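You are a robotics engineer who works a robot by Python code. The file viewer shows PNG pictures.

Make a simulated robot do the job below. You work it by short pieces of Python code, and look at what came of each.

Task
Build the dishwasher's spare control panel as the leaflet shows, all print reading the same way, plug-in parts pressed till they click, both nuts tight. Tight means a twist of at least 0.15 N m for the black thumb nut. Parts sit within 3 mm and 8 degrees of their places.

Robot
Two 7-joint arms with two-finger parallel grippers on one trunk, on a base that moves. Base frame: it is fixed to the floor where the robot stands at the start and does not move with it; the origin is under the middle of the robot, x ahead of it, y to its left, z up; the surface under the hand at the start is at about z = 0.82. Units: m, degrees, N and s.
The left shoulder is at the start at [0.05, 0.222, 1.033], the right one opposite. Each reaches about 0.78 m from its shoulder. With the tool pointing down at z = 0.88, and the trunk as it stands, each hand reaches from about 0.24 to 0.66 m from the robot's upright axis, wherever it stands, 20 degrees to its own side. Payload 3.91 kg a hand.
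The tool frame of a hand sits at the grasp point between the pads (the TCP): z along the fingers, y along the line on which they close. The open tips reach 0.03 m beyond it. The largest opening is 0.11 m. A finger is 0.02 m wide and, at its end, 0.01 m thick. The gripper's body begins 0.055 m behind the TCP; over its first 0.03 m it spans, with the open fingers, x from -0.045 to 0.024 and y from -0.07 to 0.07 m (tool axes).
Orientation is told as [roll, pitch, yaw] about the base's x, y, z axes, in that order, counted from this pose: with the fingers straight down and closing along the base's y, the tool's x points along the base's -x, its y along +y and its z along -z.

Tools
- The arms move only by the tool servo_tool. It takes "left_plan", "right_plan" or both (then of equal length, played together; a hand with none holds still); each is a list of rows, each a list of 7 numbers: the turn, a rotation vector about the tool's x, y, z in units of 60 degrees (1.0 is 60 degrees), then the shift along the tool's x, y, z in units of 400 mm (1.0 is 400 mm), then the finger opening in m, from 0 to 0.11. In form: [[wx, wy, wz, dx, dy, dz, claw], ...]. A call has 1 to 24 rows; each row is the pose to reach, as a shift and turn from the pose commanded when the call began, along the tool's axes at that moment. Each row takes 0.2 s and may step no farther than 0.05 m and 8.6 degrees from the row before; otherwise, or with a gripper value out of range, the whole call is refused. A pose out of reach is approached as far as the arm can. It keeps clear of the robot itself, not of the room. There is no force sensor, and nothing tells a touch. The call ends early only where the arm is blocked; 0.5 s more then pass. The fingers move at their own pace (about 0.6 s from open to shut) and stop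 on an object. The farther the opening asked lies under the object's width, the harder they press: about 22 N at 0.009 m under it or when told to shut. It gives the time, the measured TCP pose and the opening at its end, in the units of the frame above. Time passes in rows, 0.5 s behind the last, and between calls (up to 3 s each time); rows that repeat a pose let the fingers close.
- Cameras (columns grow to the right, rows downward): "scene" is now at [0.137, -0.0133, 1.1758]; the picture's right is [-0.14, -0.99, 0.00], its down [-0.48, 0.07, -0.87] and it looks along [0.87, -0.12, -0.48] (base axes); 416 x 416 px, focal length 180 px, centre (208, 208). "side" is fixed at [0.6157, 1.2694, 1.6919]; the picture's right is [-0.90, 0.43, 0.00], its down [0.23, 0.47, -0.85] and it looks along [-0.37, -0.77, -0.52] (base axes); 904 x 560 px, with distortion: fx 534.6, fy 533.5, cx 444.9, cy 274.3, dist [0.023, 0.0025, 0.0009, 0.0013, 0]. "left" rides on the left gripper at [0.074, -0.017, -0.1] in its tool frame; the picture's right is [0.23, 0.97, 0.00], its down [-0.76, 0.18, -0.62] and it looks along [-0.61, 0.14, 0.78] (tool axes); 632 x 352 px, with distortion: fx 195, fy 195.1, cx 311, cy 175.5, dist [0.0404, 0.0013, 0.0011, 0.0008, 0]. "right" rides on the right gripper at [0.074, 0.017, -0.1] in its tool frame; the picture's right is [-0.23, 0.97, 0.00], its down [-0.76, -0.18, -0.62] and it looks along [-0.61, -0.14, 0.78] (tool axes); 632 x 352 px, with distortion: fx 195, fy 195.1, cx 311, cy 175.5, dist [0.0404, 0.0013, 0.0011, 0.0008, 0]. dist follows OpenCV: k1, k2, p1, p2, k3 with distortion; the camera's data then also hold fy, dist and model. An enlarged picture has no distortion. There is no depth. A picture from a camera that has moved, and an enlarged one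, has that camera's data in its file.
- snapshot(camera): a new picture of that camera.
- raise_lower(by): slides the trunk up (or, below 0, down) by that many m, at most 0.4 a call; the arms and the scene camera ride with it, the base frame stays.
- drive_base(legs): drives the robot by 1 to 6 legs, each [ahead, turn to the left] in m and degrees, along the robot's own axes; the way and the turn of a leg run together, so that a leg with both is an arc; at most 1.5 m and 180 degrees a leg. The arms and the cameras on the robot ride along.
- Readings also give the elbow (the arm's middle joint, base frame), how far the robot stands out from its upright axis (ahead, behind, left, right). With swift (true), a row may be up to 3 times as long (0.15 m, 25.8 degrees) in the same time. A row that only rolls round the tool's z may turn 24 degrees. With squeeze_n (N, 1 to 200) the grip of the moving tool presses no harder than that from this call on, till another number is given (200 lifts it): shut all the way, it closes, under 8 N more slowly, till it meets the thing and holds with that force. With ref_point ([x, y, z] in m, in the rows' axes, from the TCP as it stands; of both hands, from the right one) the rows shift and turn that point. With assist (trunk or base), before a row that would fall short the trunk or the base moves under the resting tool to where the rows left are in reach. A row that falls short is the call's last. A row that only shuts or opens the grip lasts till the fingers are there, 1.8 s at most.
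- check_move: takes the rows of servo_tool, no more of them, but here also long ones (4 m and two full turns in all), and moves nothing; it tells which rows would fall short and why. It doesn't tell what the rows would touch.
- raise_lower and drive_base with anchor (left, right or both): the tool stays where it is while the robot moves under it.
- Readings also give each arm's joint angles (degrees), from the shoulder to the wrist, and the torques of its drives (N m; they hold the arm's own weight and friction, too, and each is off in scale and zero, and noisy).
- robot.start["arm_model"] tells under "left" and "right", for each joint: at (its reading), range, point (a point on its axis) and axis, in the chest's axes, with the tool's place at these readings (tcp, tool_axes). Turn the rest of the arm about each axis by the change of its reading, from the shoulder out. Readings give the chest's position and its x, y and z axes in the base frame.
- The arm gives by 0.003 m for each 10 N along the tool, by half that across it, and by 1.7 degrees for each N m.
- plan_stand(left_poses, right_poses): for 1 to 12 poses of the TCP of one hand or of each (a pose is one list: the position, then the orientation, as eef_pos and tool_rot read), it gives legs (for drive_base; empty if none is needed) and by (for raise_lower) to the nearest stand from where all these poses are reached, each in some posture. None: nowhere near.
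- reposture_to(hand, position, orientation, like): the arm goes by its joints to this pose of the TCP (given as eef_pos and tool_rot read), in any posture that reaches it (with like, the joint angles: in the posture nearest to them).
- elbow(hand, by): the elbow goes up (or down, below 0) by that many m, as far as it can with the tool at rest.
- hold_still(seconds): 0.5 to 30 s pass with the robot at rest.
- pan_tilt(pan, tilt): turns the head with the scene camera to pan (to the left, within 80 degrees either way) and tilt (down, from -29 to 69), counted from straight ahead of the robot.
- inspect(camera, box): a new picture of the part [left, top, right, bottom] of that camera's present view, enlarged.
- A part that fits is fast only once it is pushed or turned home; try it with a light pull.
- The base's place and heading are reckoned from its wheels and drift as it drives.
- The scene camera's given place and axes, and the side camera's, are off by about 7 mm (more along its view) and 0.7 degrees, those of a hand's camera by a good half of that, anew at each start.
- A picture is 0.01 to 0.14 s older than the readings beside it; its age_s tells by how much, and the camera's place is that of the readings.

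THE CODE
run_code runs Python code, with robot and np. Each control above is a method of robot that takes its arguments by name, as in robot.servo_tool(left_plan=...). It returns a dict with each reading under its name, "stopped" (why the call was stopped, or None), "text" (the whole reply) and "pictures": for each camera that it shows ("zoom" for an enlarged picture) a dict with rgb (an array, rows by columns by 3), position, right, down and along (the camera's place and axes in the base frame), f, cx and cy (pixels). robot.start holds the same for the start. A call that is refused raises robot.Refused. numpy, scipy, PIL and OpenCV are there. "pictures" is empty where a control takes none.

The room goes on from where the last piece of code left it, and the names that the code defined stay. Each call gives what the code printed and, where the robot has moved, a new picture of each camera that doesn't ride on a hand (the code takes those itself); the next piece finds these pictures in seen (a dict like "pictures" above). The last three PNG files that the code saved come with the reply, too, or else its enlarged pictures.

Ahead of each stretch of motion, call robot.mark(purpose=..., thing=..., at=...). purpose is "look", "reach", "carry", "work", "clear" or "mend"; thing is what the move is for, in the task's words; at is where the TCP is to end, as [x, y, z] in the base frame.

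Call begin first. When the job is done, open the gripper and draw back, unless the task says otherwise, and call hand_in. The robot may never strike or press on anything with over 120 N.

Request:
begin()

```text
The code runs in /workdir/runs/start0.
t: 0.0
left_eef_pos: [0.3748, 0.1485, 1.0667]
left_tool_rot: [0.0, 0.1, 0.0]
left_grip_width: 0.11
left_joint angles: [110.7, 37.5, -72.1, 101.6, -65.6, 115.2, -107.7]
left_joint torques: [8.1, -1.01, 4.17, -1.7, -0.05, 0.01, 0.01]
left_elbow: [0.2802, 0.3881, 1.123]
right_eef_pos: [0.4849, -0.2009, 1.0757]
right_tool_rot: [0.1, 0.1, 0.1]
right_grip_width: 0.1098
right_joint angles: [113.6, 33.4, -82.1, 73.4, -75.8, 115.2, -135.3]
right_joint torques: [14.31, -1.0, 5.28, -1.04, -0.05, 0.1, 0.06]
right_elbow: [0.2873, -0.3663, 1.1368]
trunk travel left (down, up): [-0.275, 0.207]
robot x, y, heading: [0.0017, 0.0009, -0.0]
stands out: [0.532, 0.293, 0.456, 0.436]
chest position: [-0.0001, 0.0002, 1.034]
chest axes: [[1.0, 0.0, 0.0], [0.0, 1.0, 0.0], [0.0, 0.0, 1.0]]
head pan, tilt: [-7.8, 29.0]
at 0 s; pictures: scene, side
```

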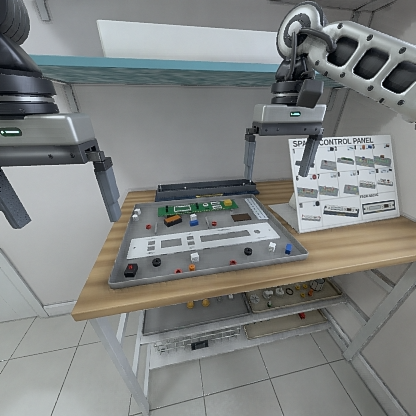

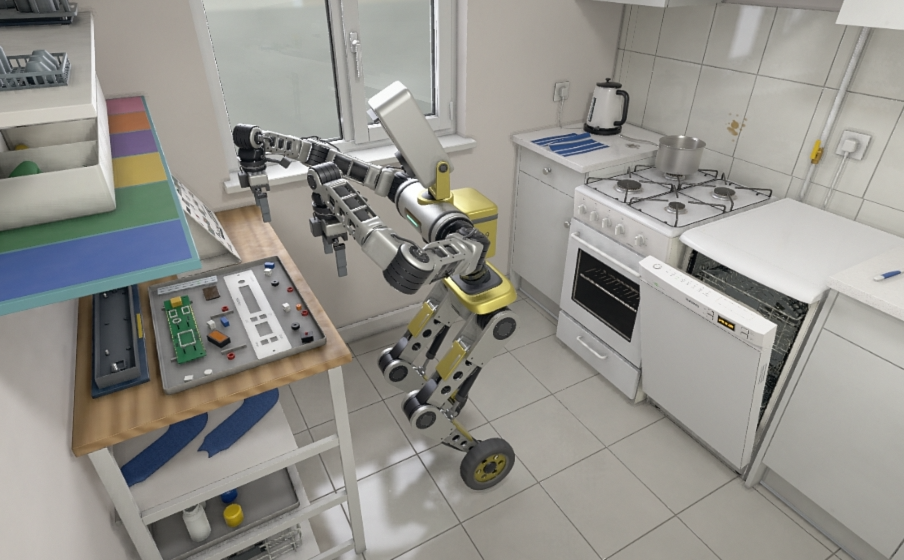

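```python
from PIL import Image
import cv2, os
print(robot.start.keys())
print(robot.start['arm_model'])
def save(p,name):
    Image.fromarray(p['rgb']).save(name)
r=robot.inspect(camera='scene',box=[285,128,405,238]); p=r['pictures']['zoom']; print({k:v for k,v in p.items() if k!='rgb'},p['rgb'].shape); save(p,'a.png')
r=robot.inspect(camera='scene',box=[100,170,315,300]); p=r['pictures']['zoom']; save(p,'b.png')
r=robot.inspect(camera='side',box=[70,240,350,410]); p=r['pictures']['zoom']; save(p,'c.png')
```

```text
dict_keys(['stopped', 'text', 't', 'left_eef_pos', 'left_tool_rot', 'left_grip_width', 'left_joint angles', 'left_joint torques', 'left_elbow', 'right_eef_pos', 'right_tool_rot', 'right_grip_width', 'right_joint angles', 'right_joint torques', 'right_elbow', 'trunk travel left (down, up)', 'robot x, y, heading', 'stands out', 'chest position', 'chest axes', 'head pan, tilt', 'pictures', 'arm_model'])
{'left': {'at': [110.74, 37.45, -72.12, 101.57, -65.61, 115.16, -107.69], 'range': [[-66.0, 170.0], [-23.0, 147.0], [-147.0, 147.0], [2.0, 144.0], [-164.0, 164.0], [-115.0, 115.0], [-172.0, 172.0]], 'point': [[0.05, 0.1578, 0.0], [0.05, 0.2222, 0.0], [0.1163, 0.2765, 0.0251], [0.2796, 0.3881, 0.0935], [0.3212, 0.3175, 0.1402], [0.375, 0.1487, 0.2236], [0.3751, 0.1487, 0.1686]], 'axis': [[0.0, -1.0, 0.0], [-0.3541, 0.0, 0.9352], [-0.7424, -0.6081, -0.2811], [0.5116, -0.2437, -0.8239], [-0.2749, 0.8621, -0.4257], [0.9527, 0.3039, 0.0004], [-0.0006, 0.0004, 1.0]], 'slides': [False, False, False, False, False, False, False], 'tcp': [0.3751, 0.1486, 0.0336], 'tool_axes': [[-1.0, -0.0001, -0.0006], [-0.0001, 1.0, -0.0004], [0.0006, -0.0004, -1.0]]}, 'right': {'at': [113.62, 33.37, -82.1, 73.45, -75.77, 115.16, -135.34], 'range': [[-66.0, 170.0], [-23.0, 147.0], [-147.0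, 147.0], [2.0, 144.0], [-164.0, 164.0], [-115.0, 115.0], [-172.0, 172.0]], 'point': [[0.05, -0.1578, 0.0], [0.05, -0.2222, 0.0], [0.1183, -0.2713, 0.0299], [0.2866, -0.3694, 0.1065], [0.3581, -0.326, 0.1501], [0.4841, -0.2014, 0.2334], [0.4841, -0.2014, 0.1784]], 'axis': [[0.0, -1.0, 0.0], [0.4006, 0.0, -0.9162], [0.7652, -0.55, 0.3346], [-0.4661, -0.1148, 0.8772], [0.6437, 0.6362, 0.4253], [-0.7029, 0.7113, -0.0002], [0.0002, 0.0, -1.0]], 'slides': [False, False, False, False, False, False, False], 'tcp': [0.4842, -0.2014, 0.0434], 'tool_axes': [[-1.0, 0.0, -0.0002], [0.0, 1.0, 0.0], [0.0002, 0.0, -1.0]]}}
{'position': array([ 0.137 , -0.0133,  1.1758]), 'right': array([-0.1357, -0.9907,  0.    ]), 'down': array([-0.4801,  0.0658, -0.8748]), 'along': array([ 0.8667, -0.1187, -0.4845]), 'f': 623.0, 'cx': -266.9, 'cy': 294.7, 'age_s': 0.025} (416, 416, 3)
at 0 s; pictures: a.png, b.png, c.png
```

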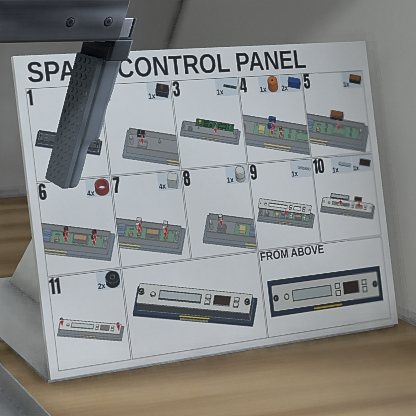

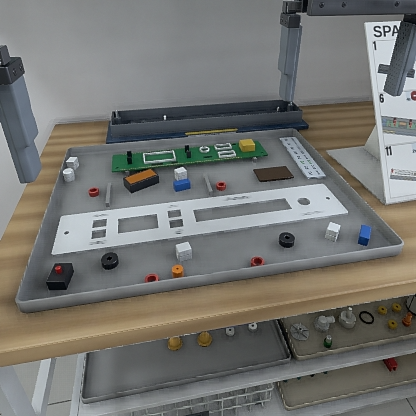

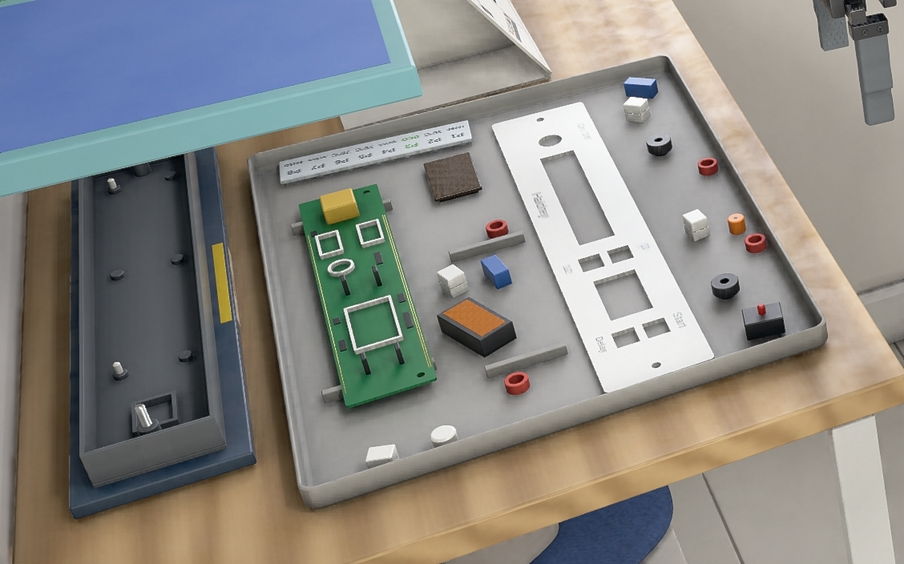

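```python
def zoom(cam,box,name=None,scale=1):
    p=robot.inspect(camera=cam,box=[int(b) for b in box])['pictures']['zoom']
    if name:
        im=Image.fromarray(p['rgb'])
        if scale!=1: im=im.resize((int(im.width*scale),int(im.height*scale)),Image.LANCZOS)
        im.save(name)
    return p
def snap(cam,name=None,scale=1):
    p=robot.snapshot(camera=cam)['pictures'][cam]
    if name:
        im=Image.fromarray(p['rgb'])
        if scale!=1: im=im.resize((int(im.width*scale),int(im.height*scale)),Image.LANCZOS)
        im.save(name)
    return p
pl=snap('left','a.png',2); pr=snap('right','b.png',2)
print({k:v for k,v in pl.items() if k!='rgb'})
print({k:v for k,v in pr.items() if k!='rgb'})
z=zoom('scene',[290,140,350,200],'c.png',2)
```

```text
{'position': array([0.3005, 0.1305, 1.1662]), 'right': array([-2.259e-01,  9.741e-01,  3.000e-04]), 'down': array([0.7615, 0.1764, 0.6236]), 'along': array([ 0.6074,  0.1411, -0.7818]), 'f': 195.0, 'cx': 311.0, 'cy': 175.5, 'fy': 195.1, 'dist': array([0.0404, 0.0013, 0.0011, 0.0008, 0.    ]), 'model': 'radial', 'age_s': 0.036}
{'position': array([ 0.4115, -0.1841,  1.1771]), 'right': array([0.2288, 0.9734, 0.0015]), 'down': array([ 0.7623, -0.1802,  0.6217]), 'along': array([ 0.6055, -0.1411, -0.7833]), 'f': 195.0, 'cx': 311.0, 'cy': 175.5, 'fy': 195.1, 'dist': array([0.0404, 0.0013, 0.0011, 0.0008, 0.    ]), 'model': 'radial', 'age_s': 0.041}
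at 0 s; pictures: a.png, b.png, c.png
```

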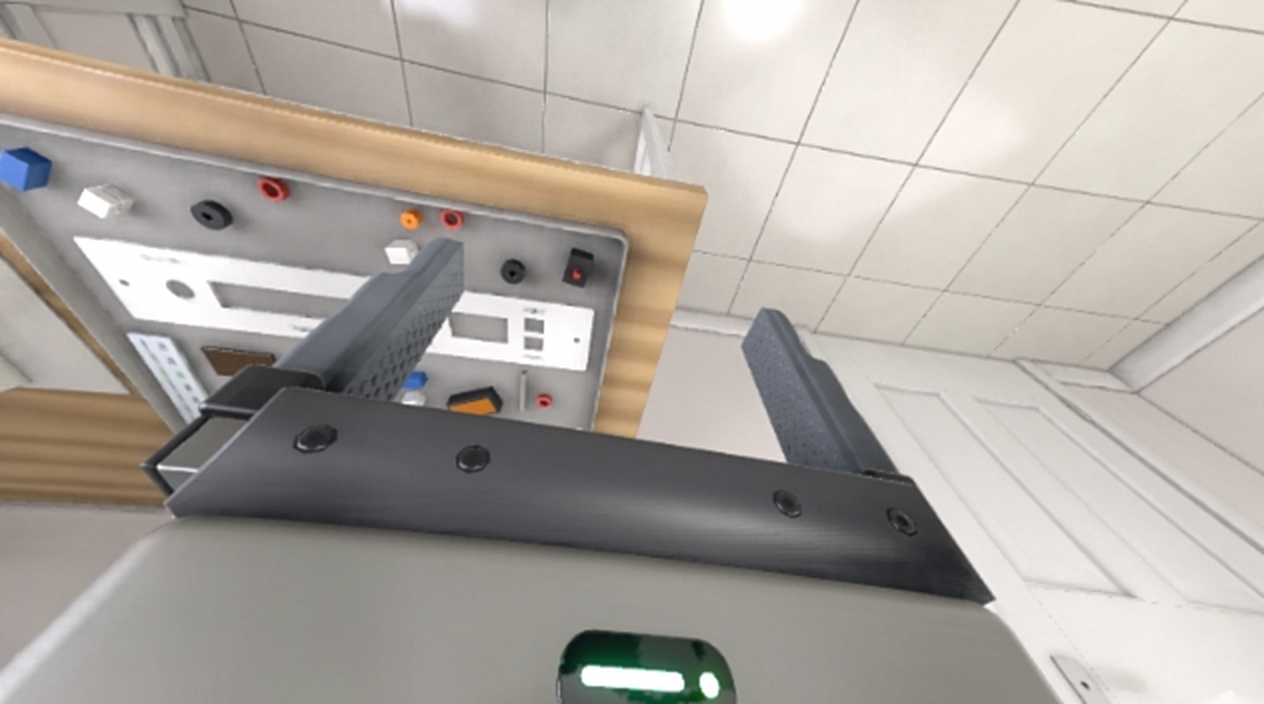

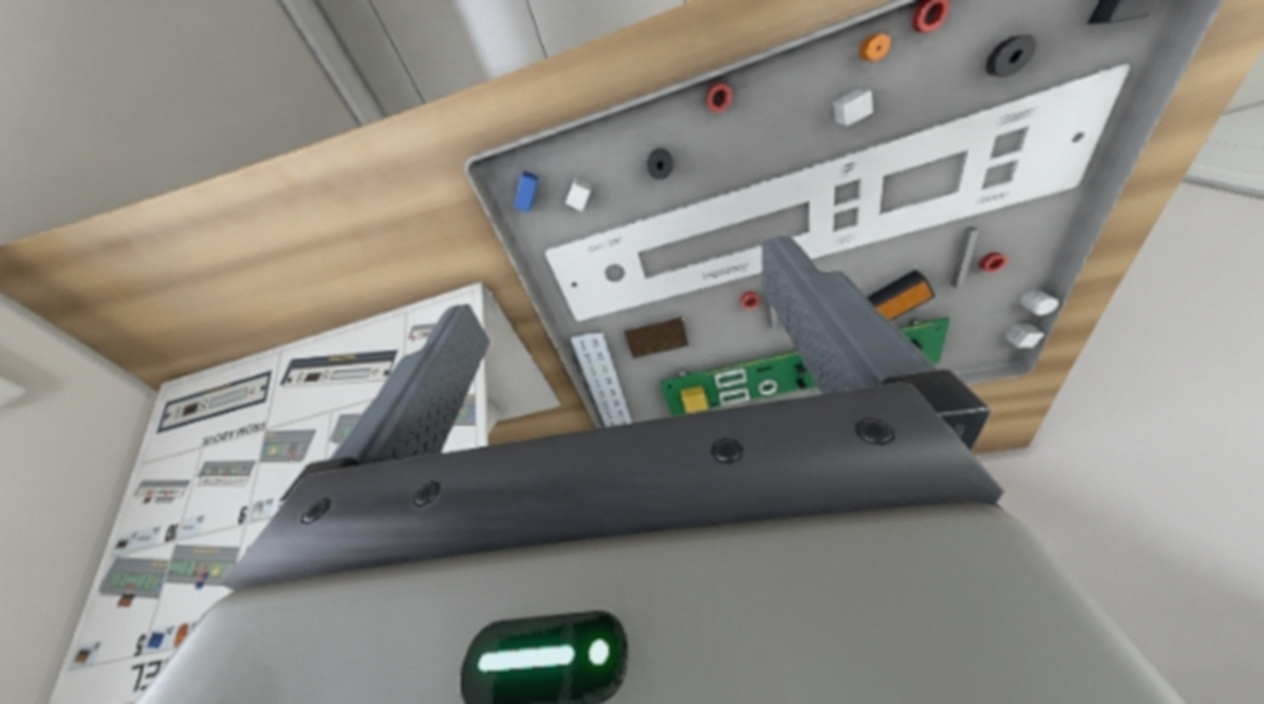

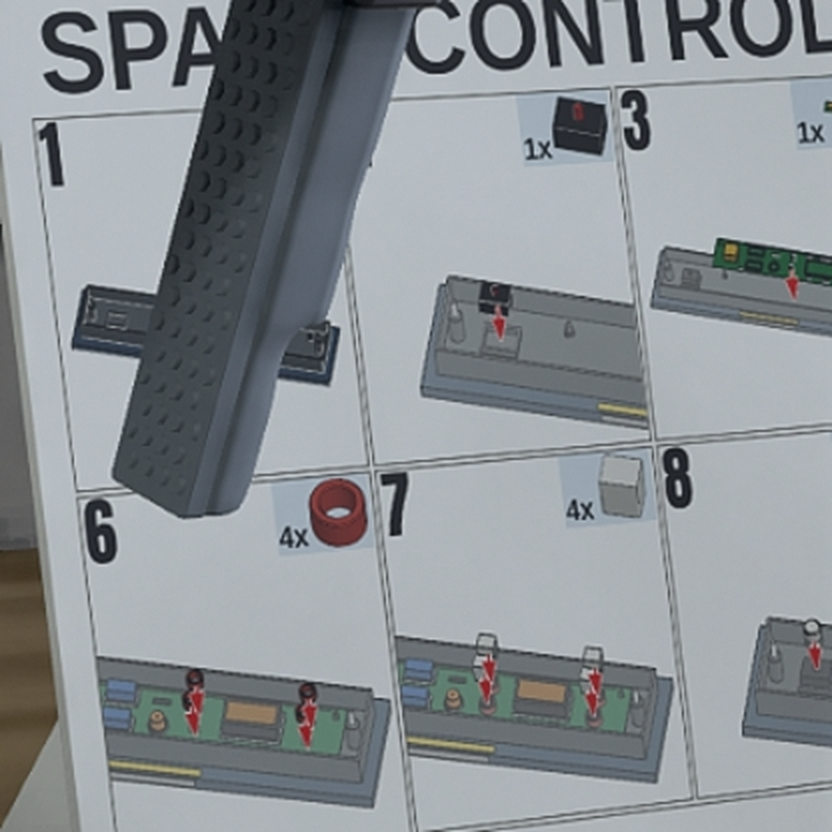

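```python
z=zoom('scene',[330,135,395,200],'a.png',2.5)
z=zoom('scene',[330,170,400,240],'b.png',2.5)
z=zoom('scene',[290,170,355,235],'c.png',2.5)
```

```text
at 0 s; pictures: a.png, b.png, c.png
```

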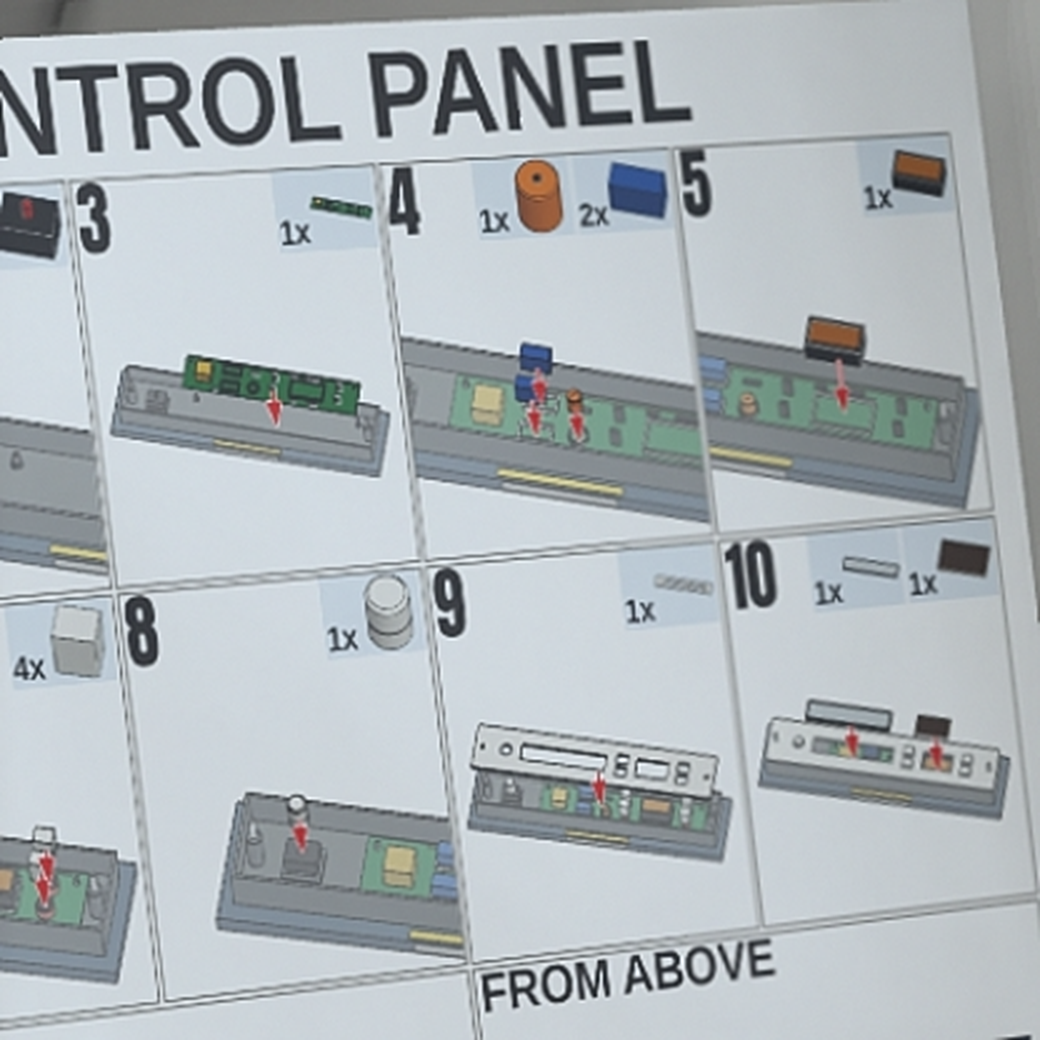

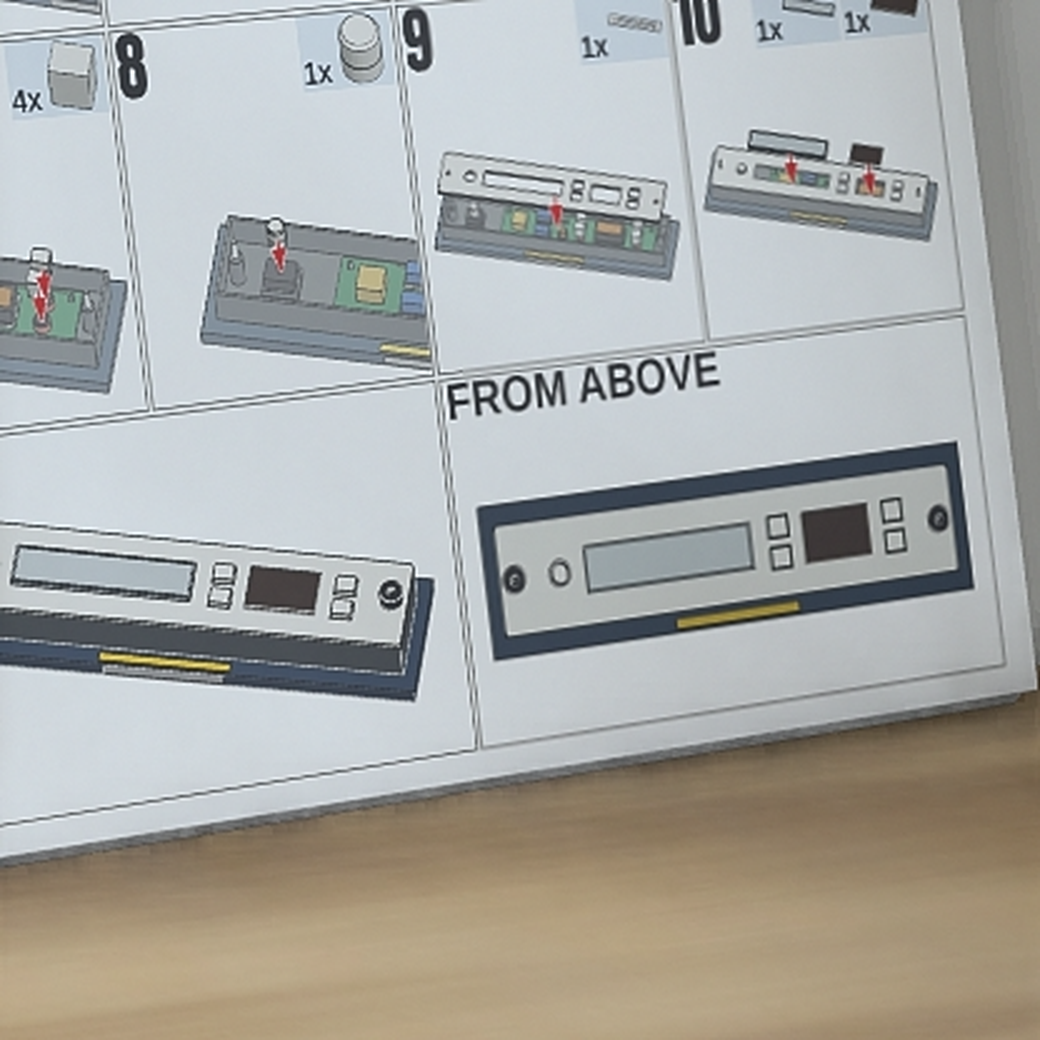

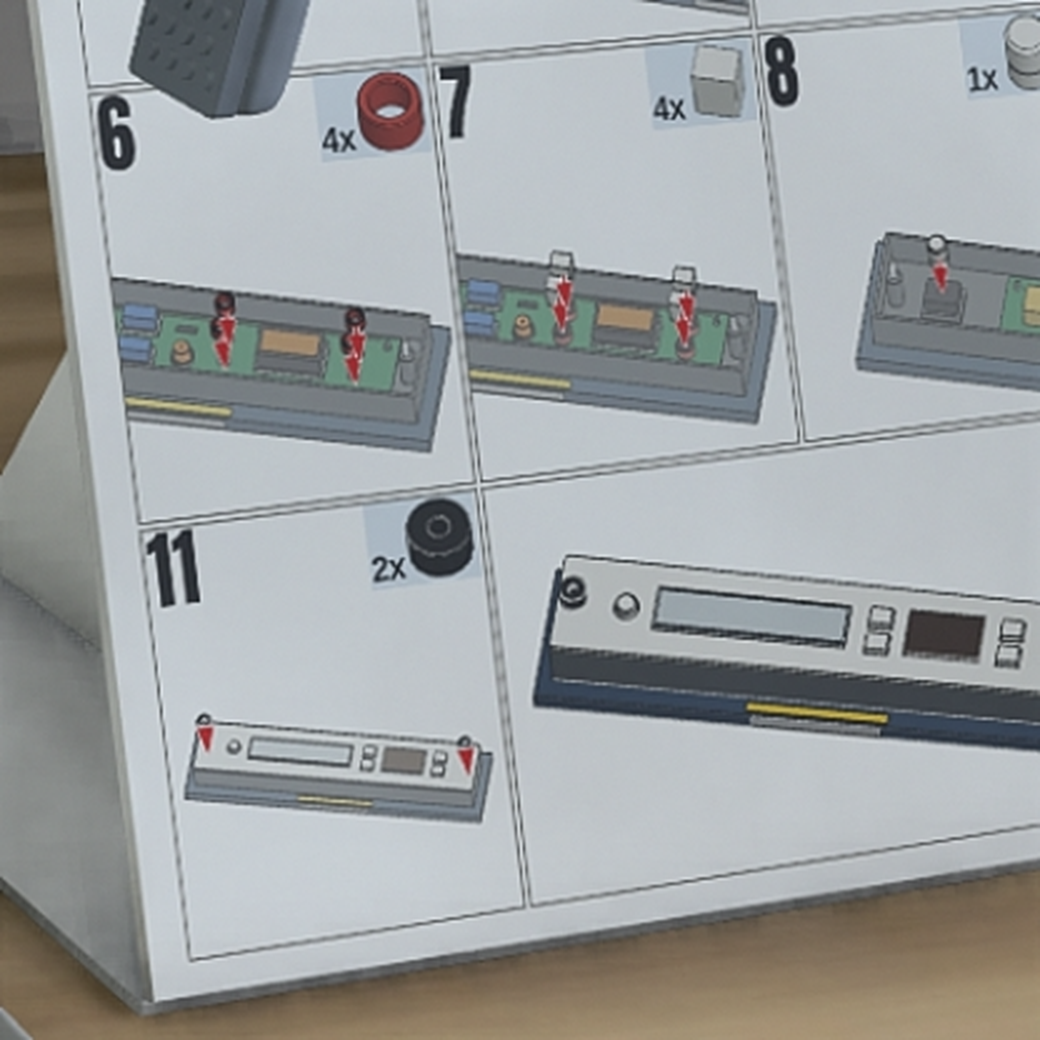

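```python
z=zoom('side',[70,275,230,405],'a.png',1.3)
z=zoom('side',[140,260,290,375],'b.png',1.3)
z=zoom('side',[200,250,350,370],'c.png',1.3)
print(z['rgb'].shape)
```

```text
(564, 904, 3)
at 0 s; pictures: a.png, b.png, c.png
```

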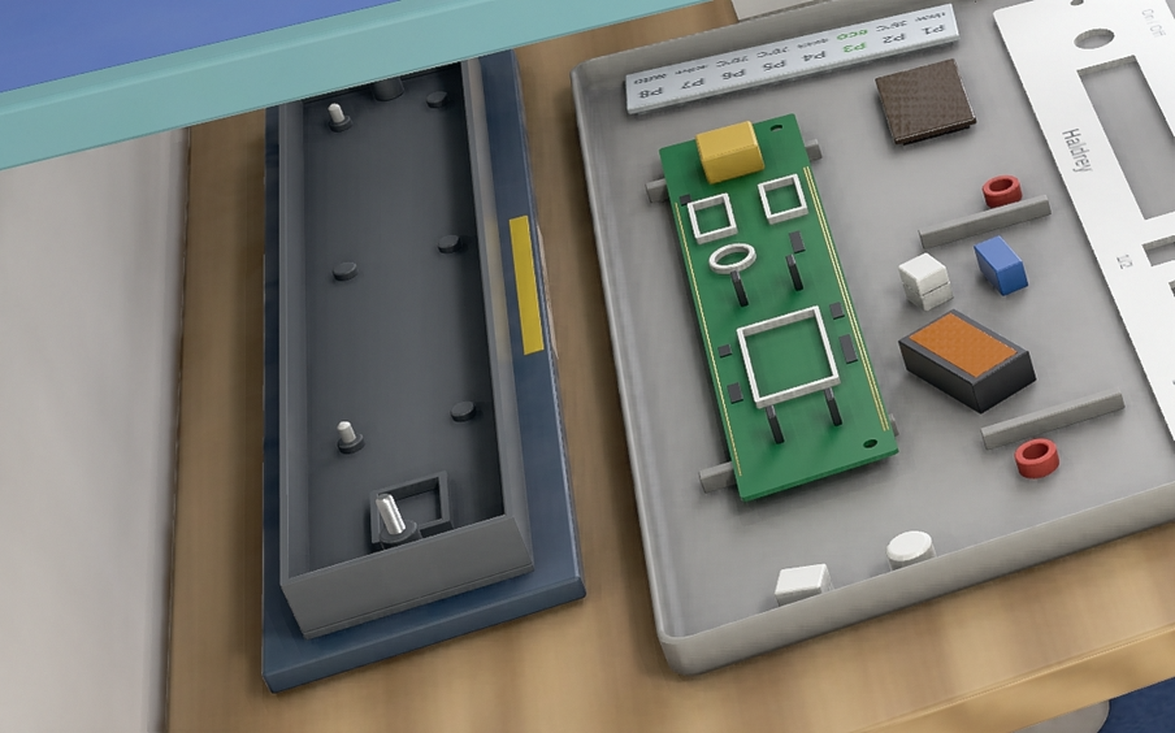

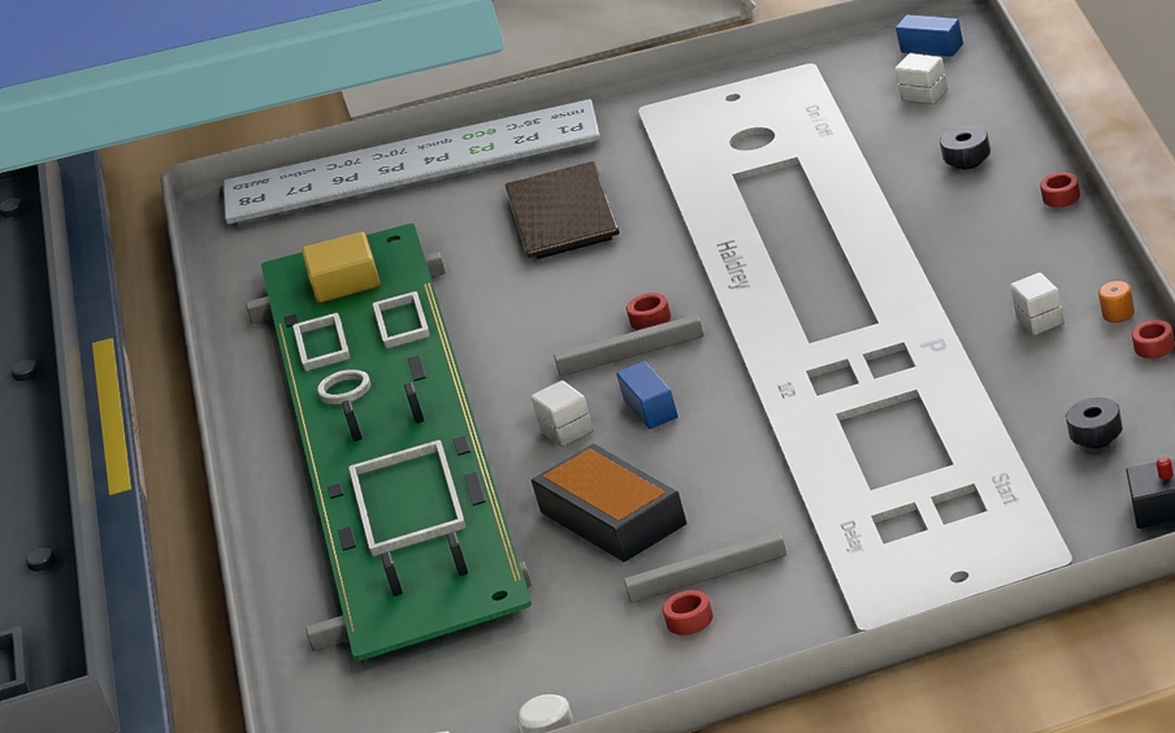

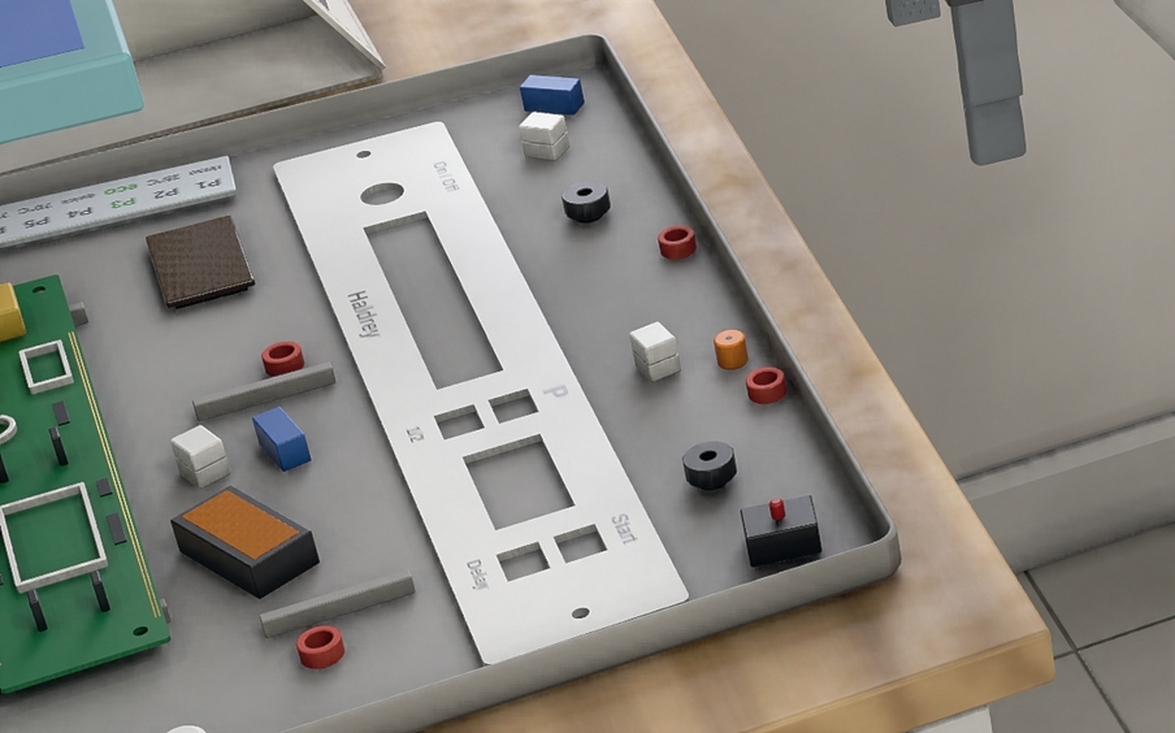

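```python
z=zoom('scene',[148,165,218,235],'a.png',2.5)
z=zoom('scene',[200,165,270,235],'b.png',2.5)
z=zoom('scene',[110,195,180,265],'c.png',2.5)
print(z['rgb'].shape)
```

```text
(416, 416, 3)
at 0 s; pictures: a.png, b.png, c.png
```

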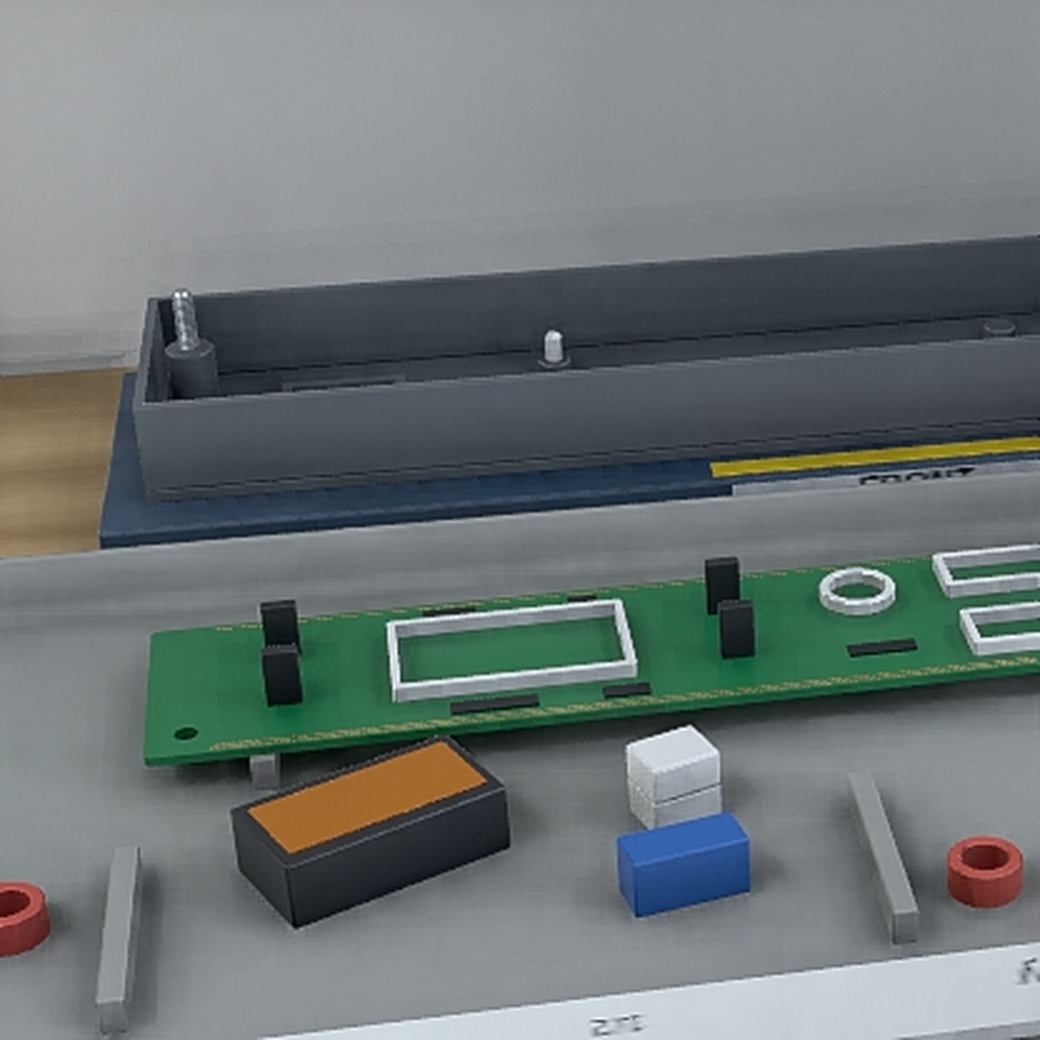

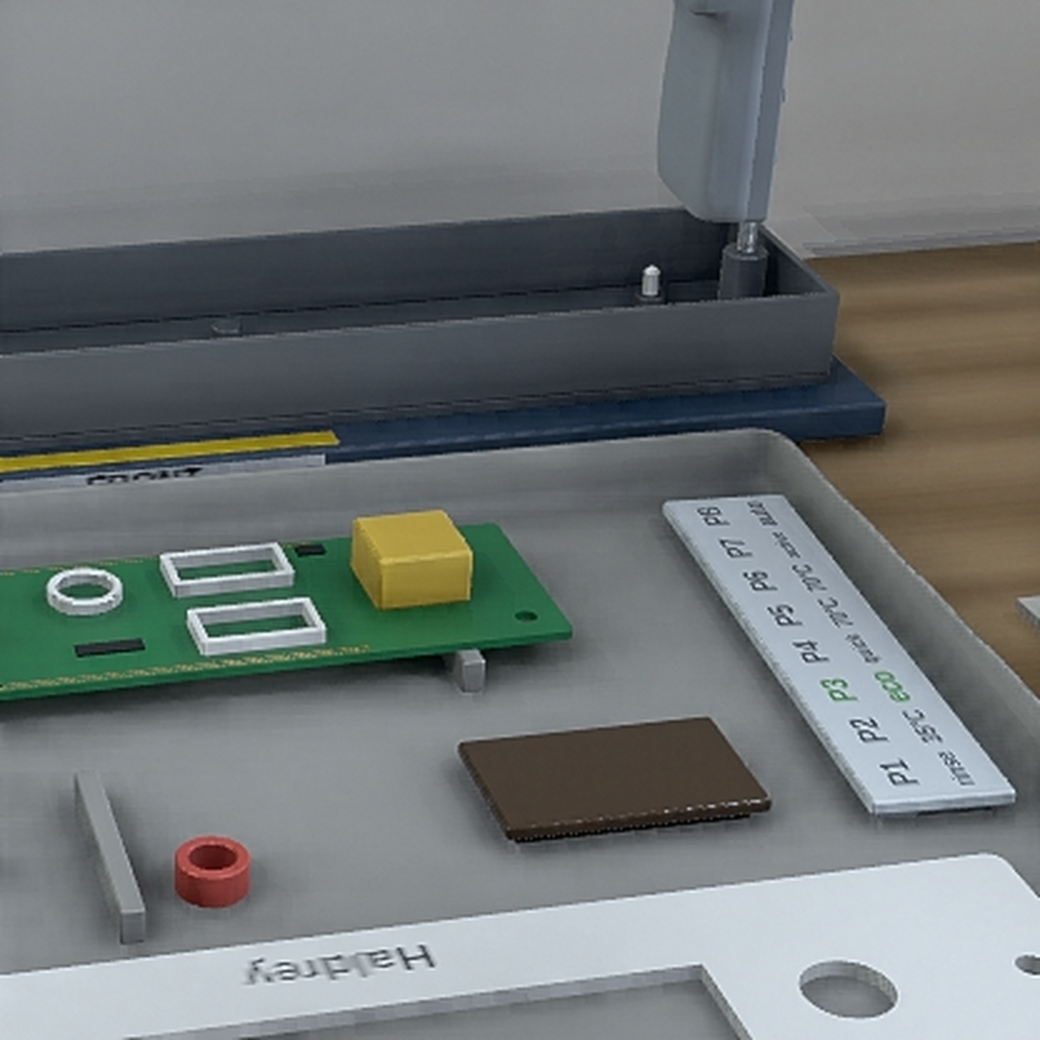

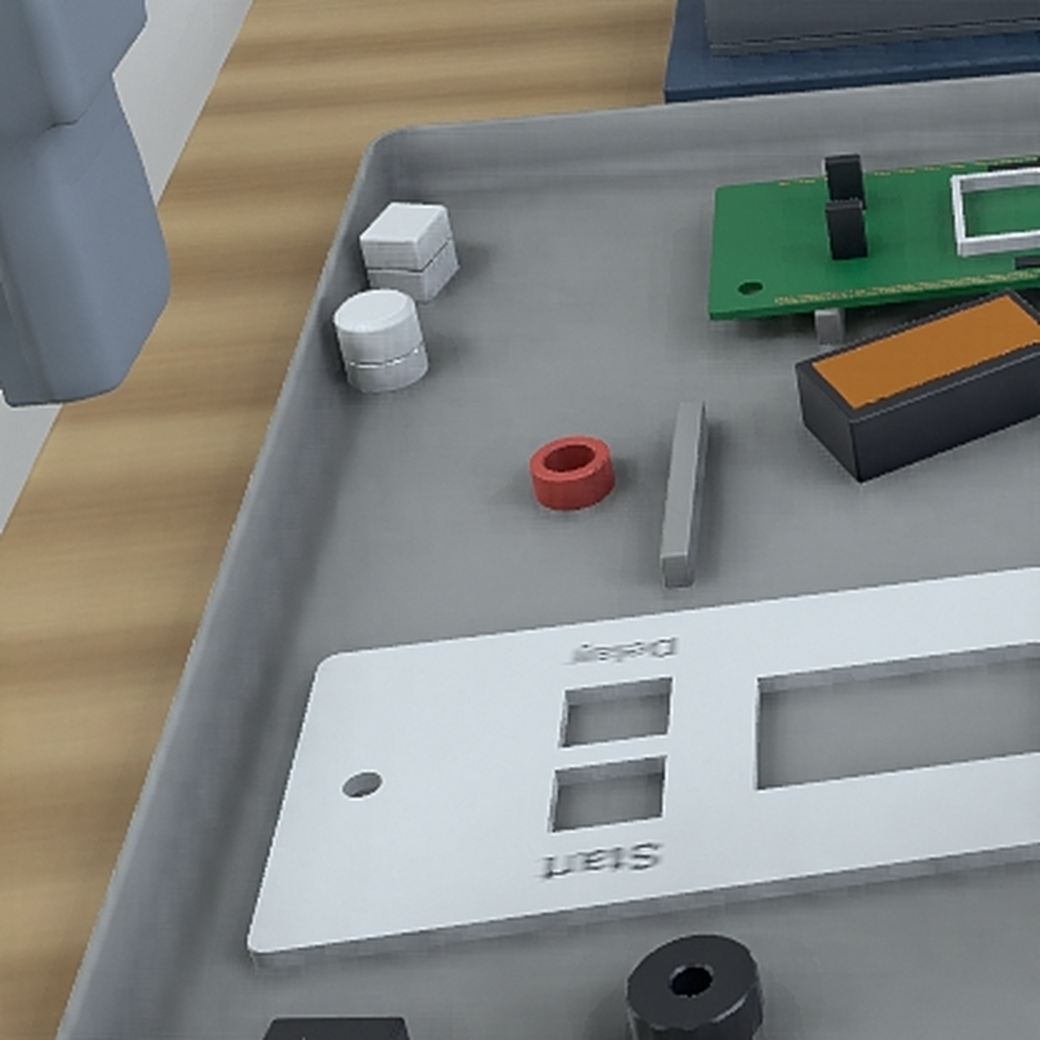

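```python
from scipy.spatial.transform import Rotation as Rot
from scipy.optimize import least_squares
import pickle, copy
np.set_printoptions(precision=4,suppress=True,linewidth=160)
def camR(p): return np.array([p['right'],p['down'],p['along']]).T
def camK(p): return np.array([[p['f'],0,p['cx']],[0,p.get('fy',p['f']),p['cy']],[0,0,1.]])
def ray(p,u,v):
    if 'dist' in p and p['dist'] is not None:
        xy=cv2.undistortPoints(np.array([[[u,v]]],float),camK(p),np.array(p['dist'],float))[0,0]
    else:
        xy=[(u-p['cx'])/p['f'],(v-p['cy'])/p.get('fy',p['f'])]
    d=camR(p)@np.array([xy[0],xy[1],1.]); return np.array(p['position']),d/np.linalg.norm(d)
def proj(p,X):
    X=np.atleast_2d(X); c=(X-p['position'])@camR(p)
    x=c[:,0]/c[:,2]; y=c[:,1]/c[:,2]
    if 'dist' in p and p['dist'] is not None:
        k1,k2,p1,p2,k3=p['dist']; r2=x*x+y*y; s=1+k1*r2+k2*r2**2+k3*r2**3
        x,y=x*s+2*p1*x*y+p2*(r2+2*x*x), y*s+p1*(r2+2*y*y)+2*p2*x*y
    return np.c_[p['f']*x+p['cx'],p.get('fy',p['f'])*y+p['cy']]
def onz(p,u,v,z):
    o,d=ray(p,u,v); return o+d*(z-o[2])/d[2]
def tri(obs):
    A=np.zeros((3,3));b=np.zeros(3);rs=[]
    for p,u,v in obs:
        o,d=ray(p,u,v); M=np.eye(3)-np.outer(d,d); A+=M;b+=M@o; rs.append((o,M))
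    X=np.linalg.solve(A,b); return X,[np.linalg.norm(M@(X-o)) for o,M in rs]
sA=zoom('side',[70,275,230,405]); sB=zoom('side',[140,260,290,375]); sC=zoom('side',[200,250,350,370])
cA=zoom('scene',[148,165,218,235]); cB=zoom('scene',[200,165,270,235]); cC=zoom('scene',[110,195,180,265])
for p in (sA,cA): print({k:v for k,v in p.items() if k!='rgb'})
def S(p,u,v,s): return (p,u/s,v/s)
pts={'studL':[S(sA,386,497,1.3),S(cA,182,291,2.5)],
'pinL':[S(sA,344,424,1.3),S(cA,553,332,2.5)],
'pinR':[S(sA,335,106,1.3),S(cB,652,267,2.5)],
'holeBoardL':[S(sA,870,443,1.3),S(cA,186,733,2.5)],
'holeBoardR':[S(sA,777,127,1.3),S(cB,526,616,2.5)],
'fasHoleL':[S(sC,581,612,1.3),S(cC,362,785,2.5)],
'fasRound':[S(sC,382,193,1.3),S(cB,848,988,2.5)],
'ring1':[S(sC,320,638,1.3),S(cC,570,458,2.5)],
'ring2':[S(sC,282,351,1.3),S(cB,212,854,2.5)],
'housFL':[S(sA,515,516,1.3),S(cA,135,402,2.5)],
'housBL':[S(sA,281,583,1.3),S(cA,148,299,2.5)],
'nut1':[S(sC,709,456,1.3),S(cC,691,981,2.5)],
}
for k,o in pts.items(): print(k,*tri(o))
zoom('scene',[110,235,180,305],'a.png',2.5);zoom('scene',[175,220,245,290],'b.png',2.5);zoom('scene',[240,205,310,275],'c.png',2.5)
```

```text
{'position': array([0.6157, 1.2694, 1.6919]), 'right': array([-0.9026,  0.4304,  0.    ]), 'down': array([ 0.2255,  0.4728, -0.8518]), 'along': array([-0.3666, -0.7689, -0.5238]), 'f': 2323.6, 'cx': 1724.6, 'cy': -2.2, 'age_s': 0.06}
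{'position': array([ 0.137 , -0.0133,  1.1758]), 'right': array([-0.1357, -0.9907,  0.    ]), 'down': array([-0.4801,  0.0658, -0.8748]), 'along': array([ 0.8667, -0.1187, -0.4845]), 'f': 1068.1, 'cx': 356.6, 'cy': 255.5, 'age_s': 0.025}
studL [0.8938 0.0959 0.8806] [np.float64(0.00489949269699172), np.float64(0.00489949269699161)]
pinL [ 0.9229 -0.0114  0.8494] [np.float64(0.005227516123653682), np.float64(0.005227516123653524)]
pinR [ 0.9403 -0.2997  0.8486] [np.float64(0.006032676813858628), np.float64(0.006032676813858724)]
holeBoardL [0.7186 0.0838 0.8343] [np.float64(0.0029765051505143618), np.float64(0.002976505150514387)]
holeBoardR [ 0.7411 -0.2042  0.8332] [np.float64(0.00356729778268492), np.float64(0.0035672977826847795)]
fasHoleL [0.5541 0.1421 0.8273] [np.float64(0.0015435252297521047), np.float64(0.0015435252297520438)]
fasRound [ 0.5832 -0.2342  0.825 ] [np.float64(0.002120924455374055), np.float64(0.0021209244553742363)]
ring1 [0.6533 0.1177 0.8318] [np.float64(0.0025332569222505817), np.float64(0.0025332569222505786)]
ring2 [ 0.6439 -0.1033  0.8311] [np.float64(0.002762528126233722), np.float64(0.00276252812623386)]
housFL [0.8516 0.1073 0.8639] [np.float64(0.0053280386790387005), np.float64(0.005328038679038745)]
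housBL [0.9351 0.112  0.8632] [np.float64(0.004363024291928762), np.float64(0.004363024291928721)]
nut1 [0.4849 0.0714 0.8364] [np.float64(0.0010471127129577664), np.float64(0.0010471127129577408)]
at 0 s; pictures: a.png, b.png, c.png
```

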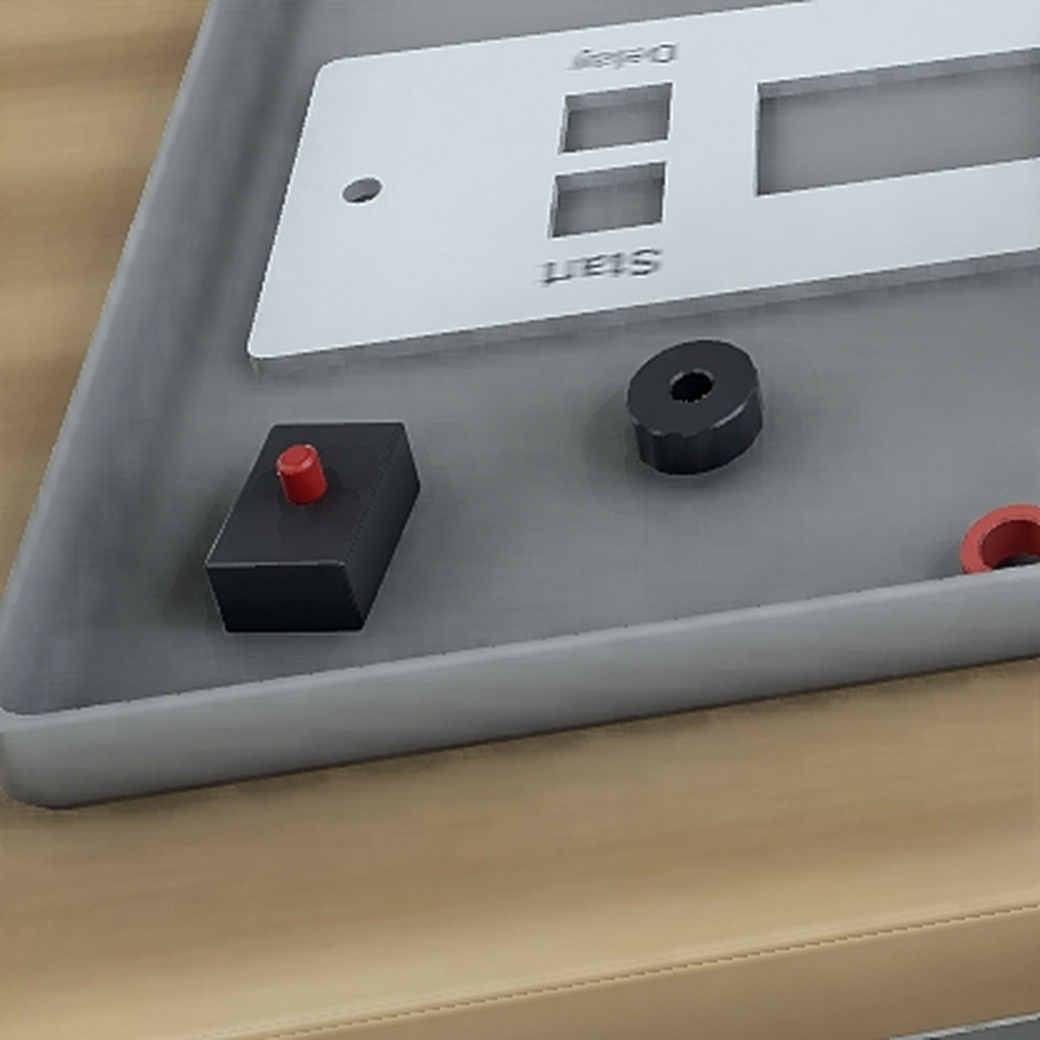

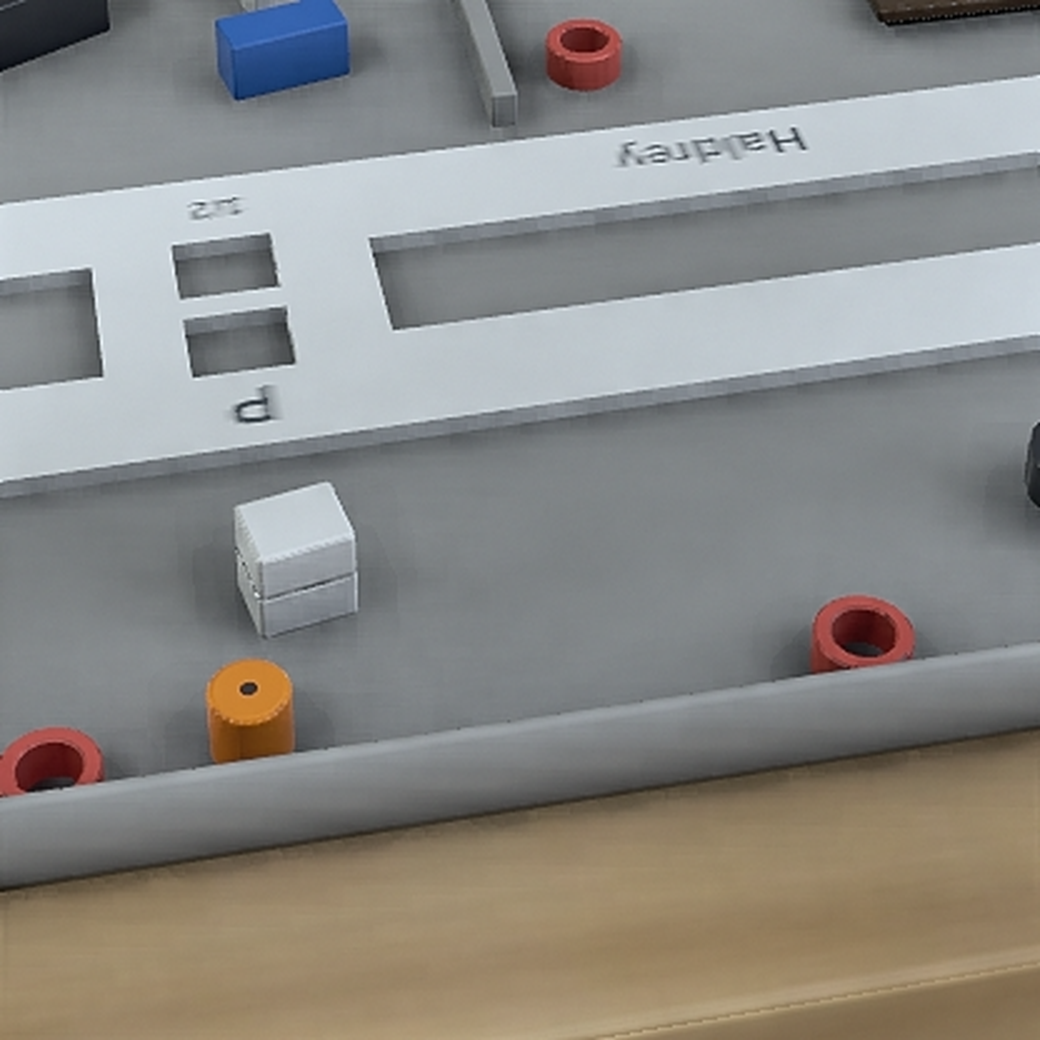

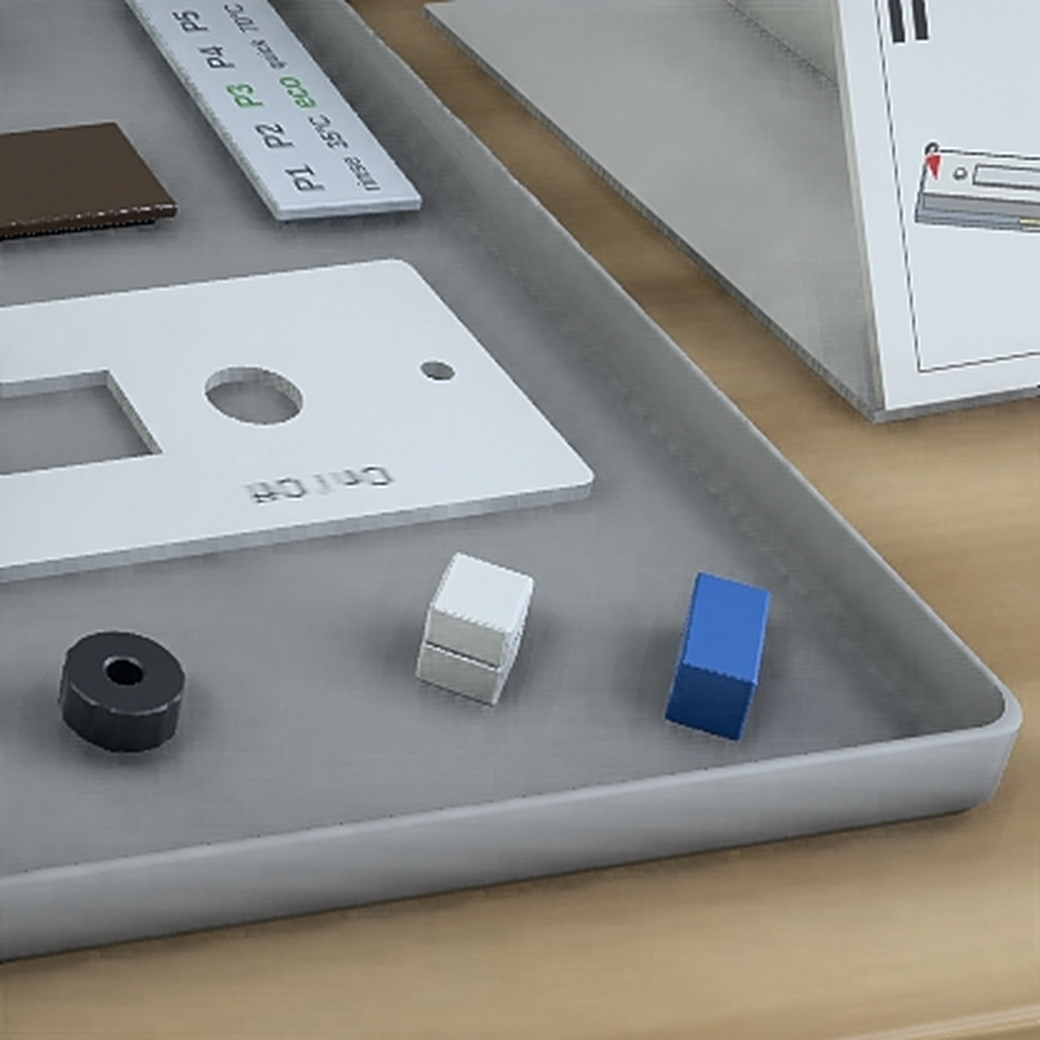

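```python
sD=zoom('side',[240,200,620,560],'a.png',1.3)
sE=snap('side','b.png',1.5)
cD=snap('scene','c.png',2.5)
print(robot.plan_stand(left_poses=[[0.9,0.09,0.89,0,0,0],[0.47,0.13,0.86,0,0,0]],right_poses=[[0.92,-0.33,0.89,0,0,0],[0.48,-0.28,0.86,0,0,0]]))
```

```text
{'stopped': None, 'text': 'legs: None\nby: None', 'legs': None, 'by': None, 'pictures': {}}
at 0 s; pictures: scene, side, a.png, b.png, c.png
```

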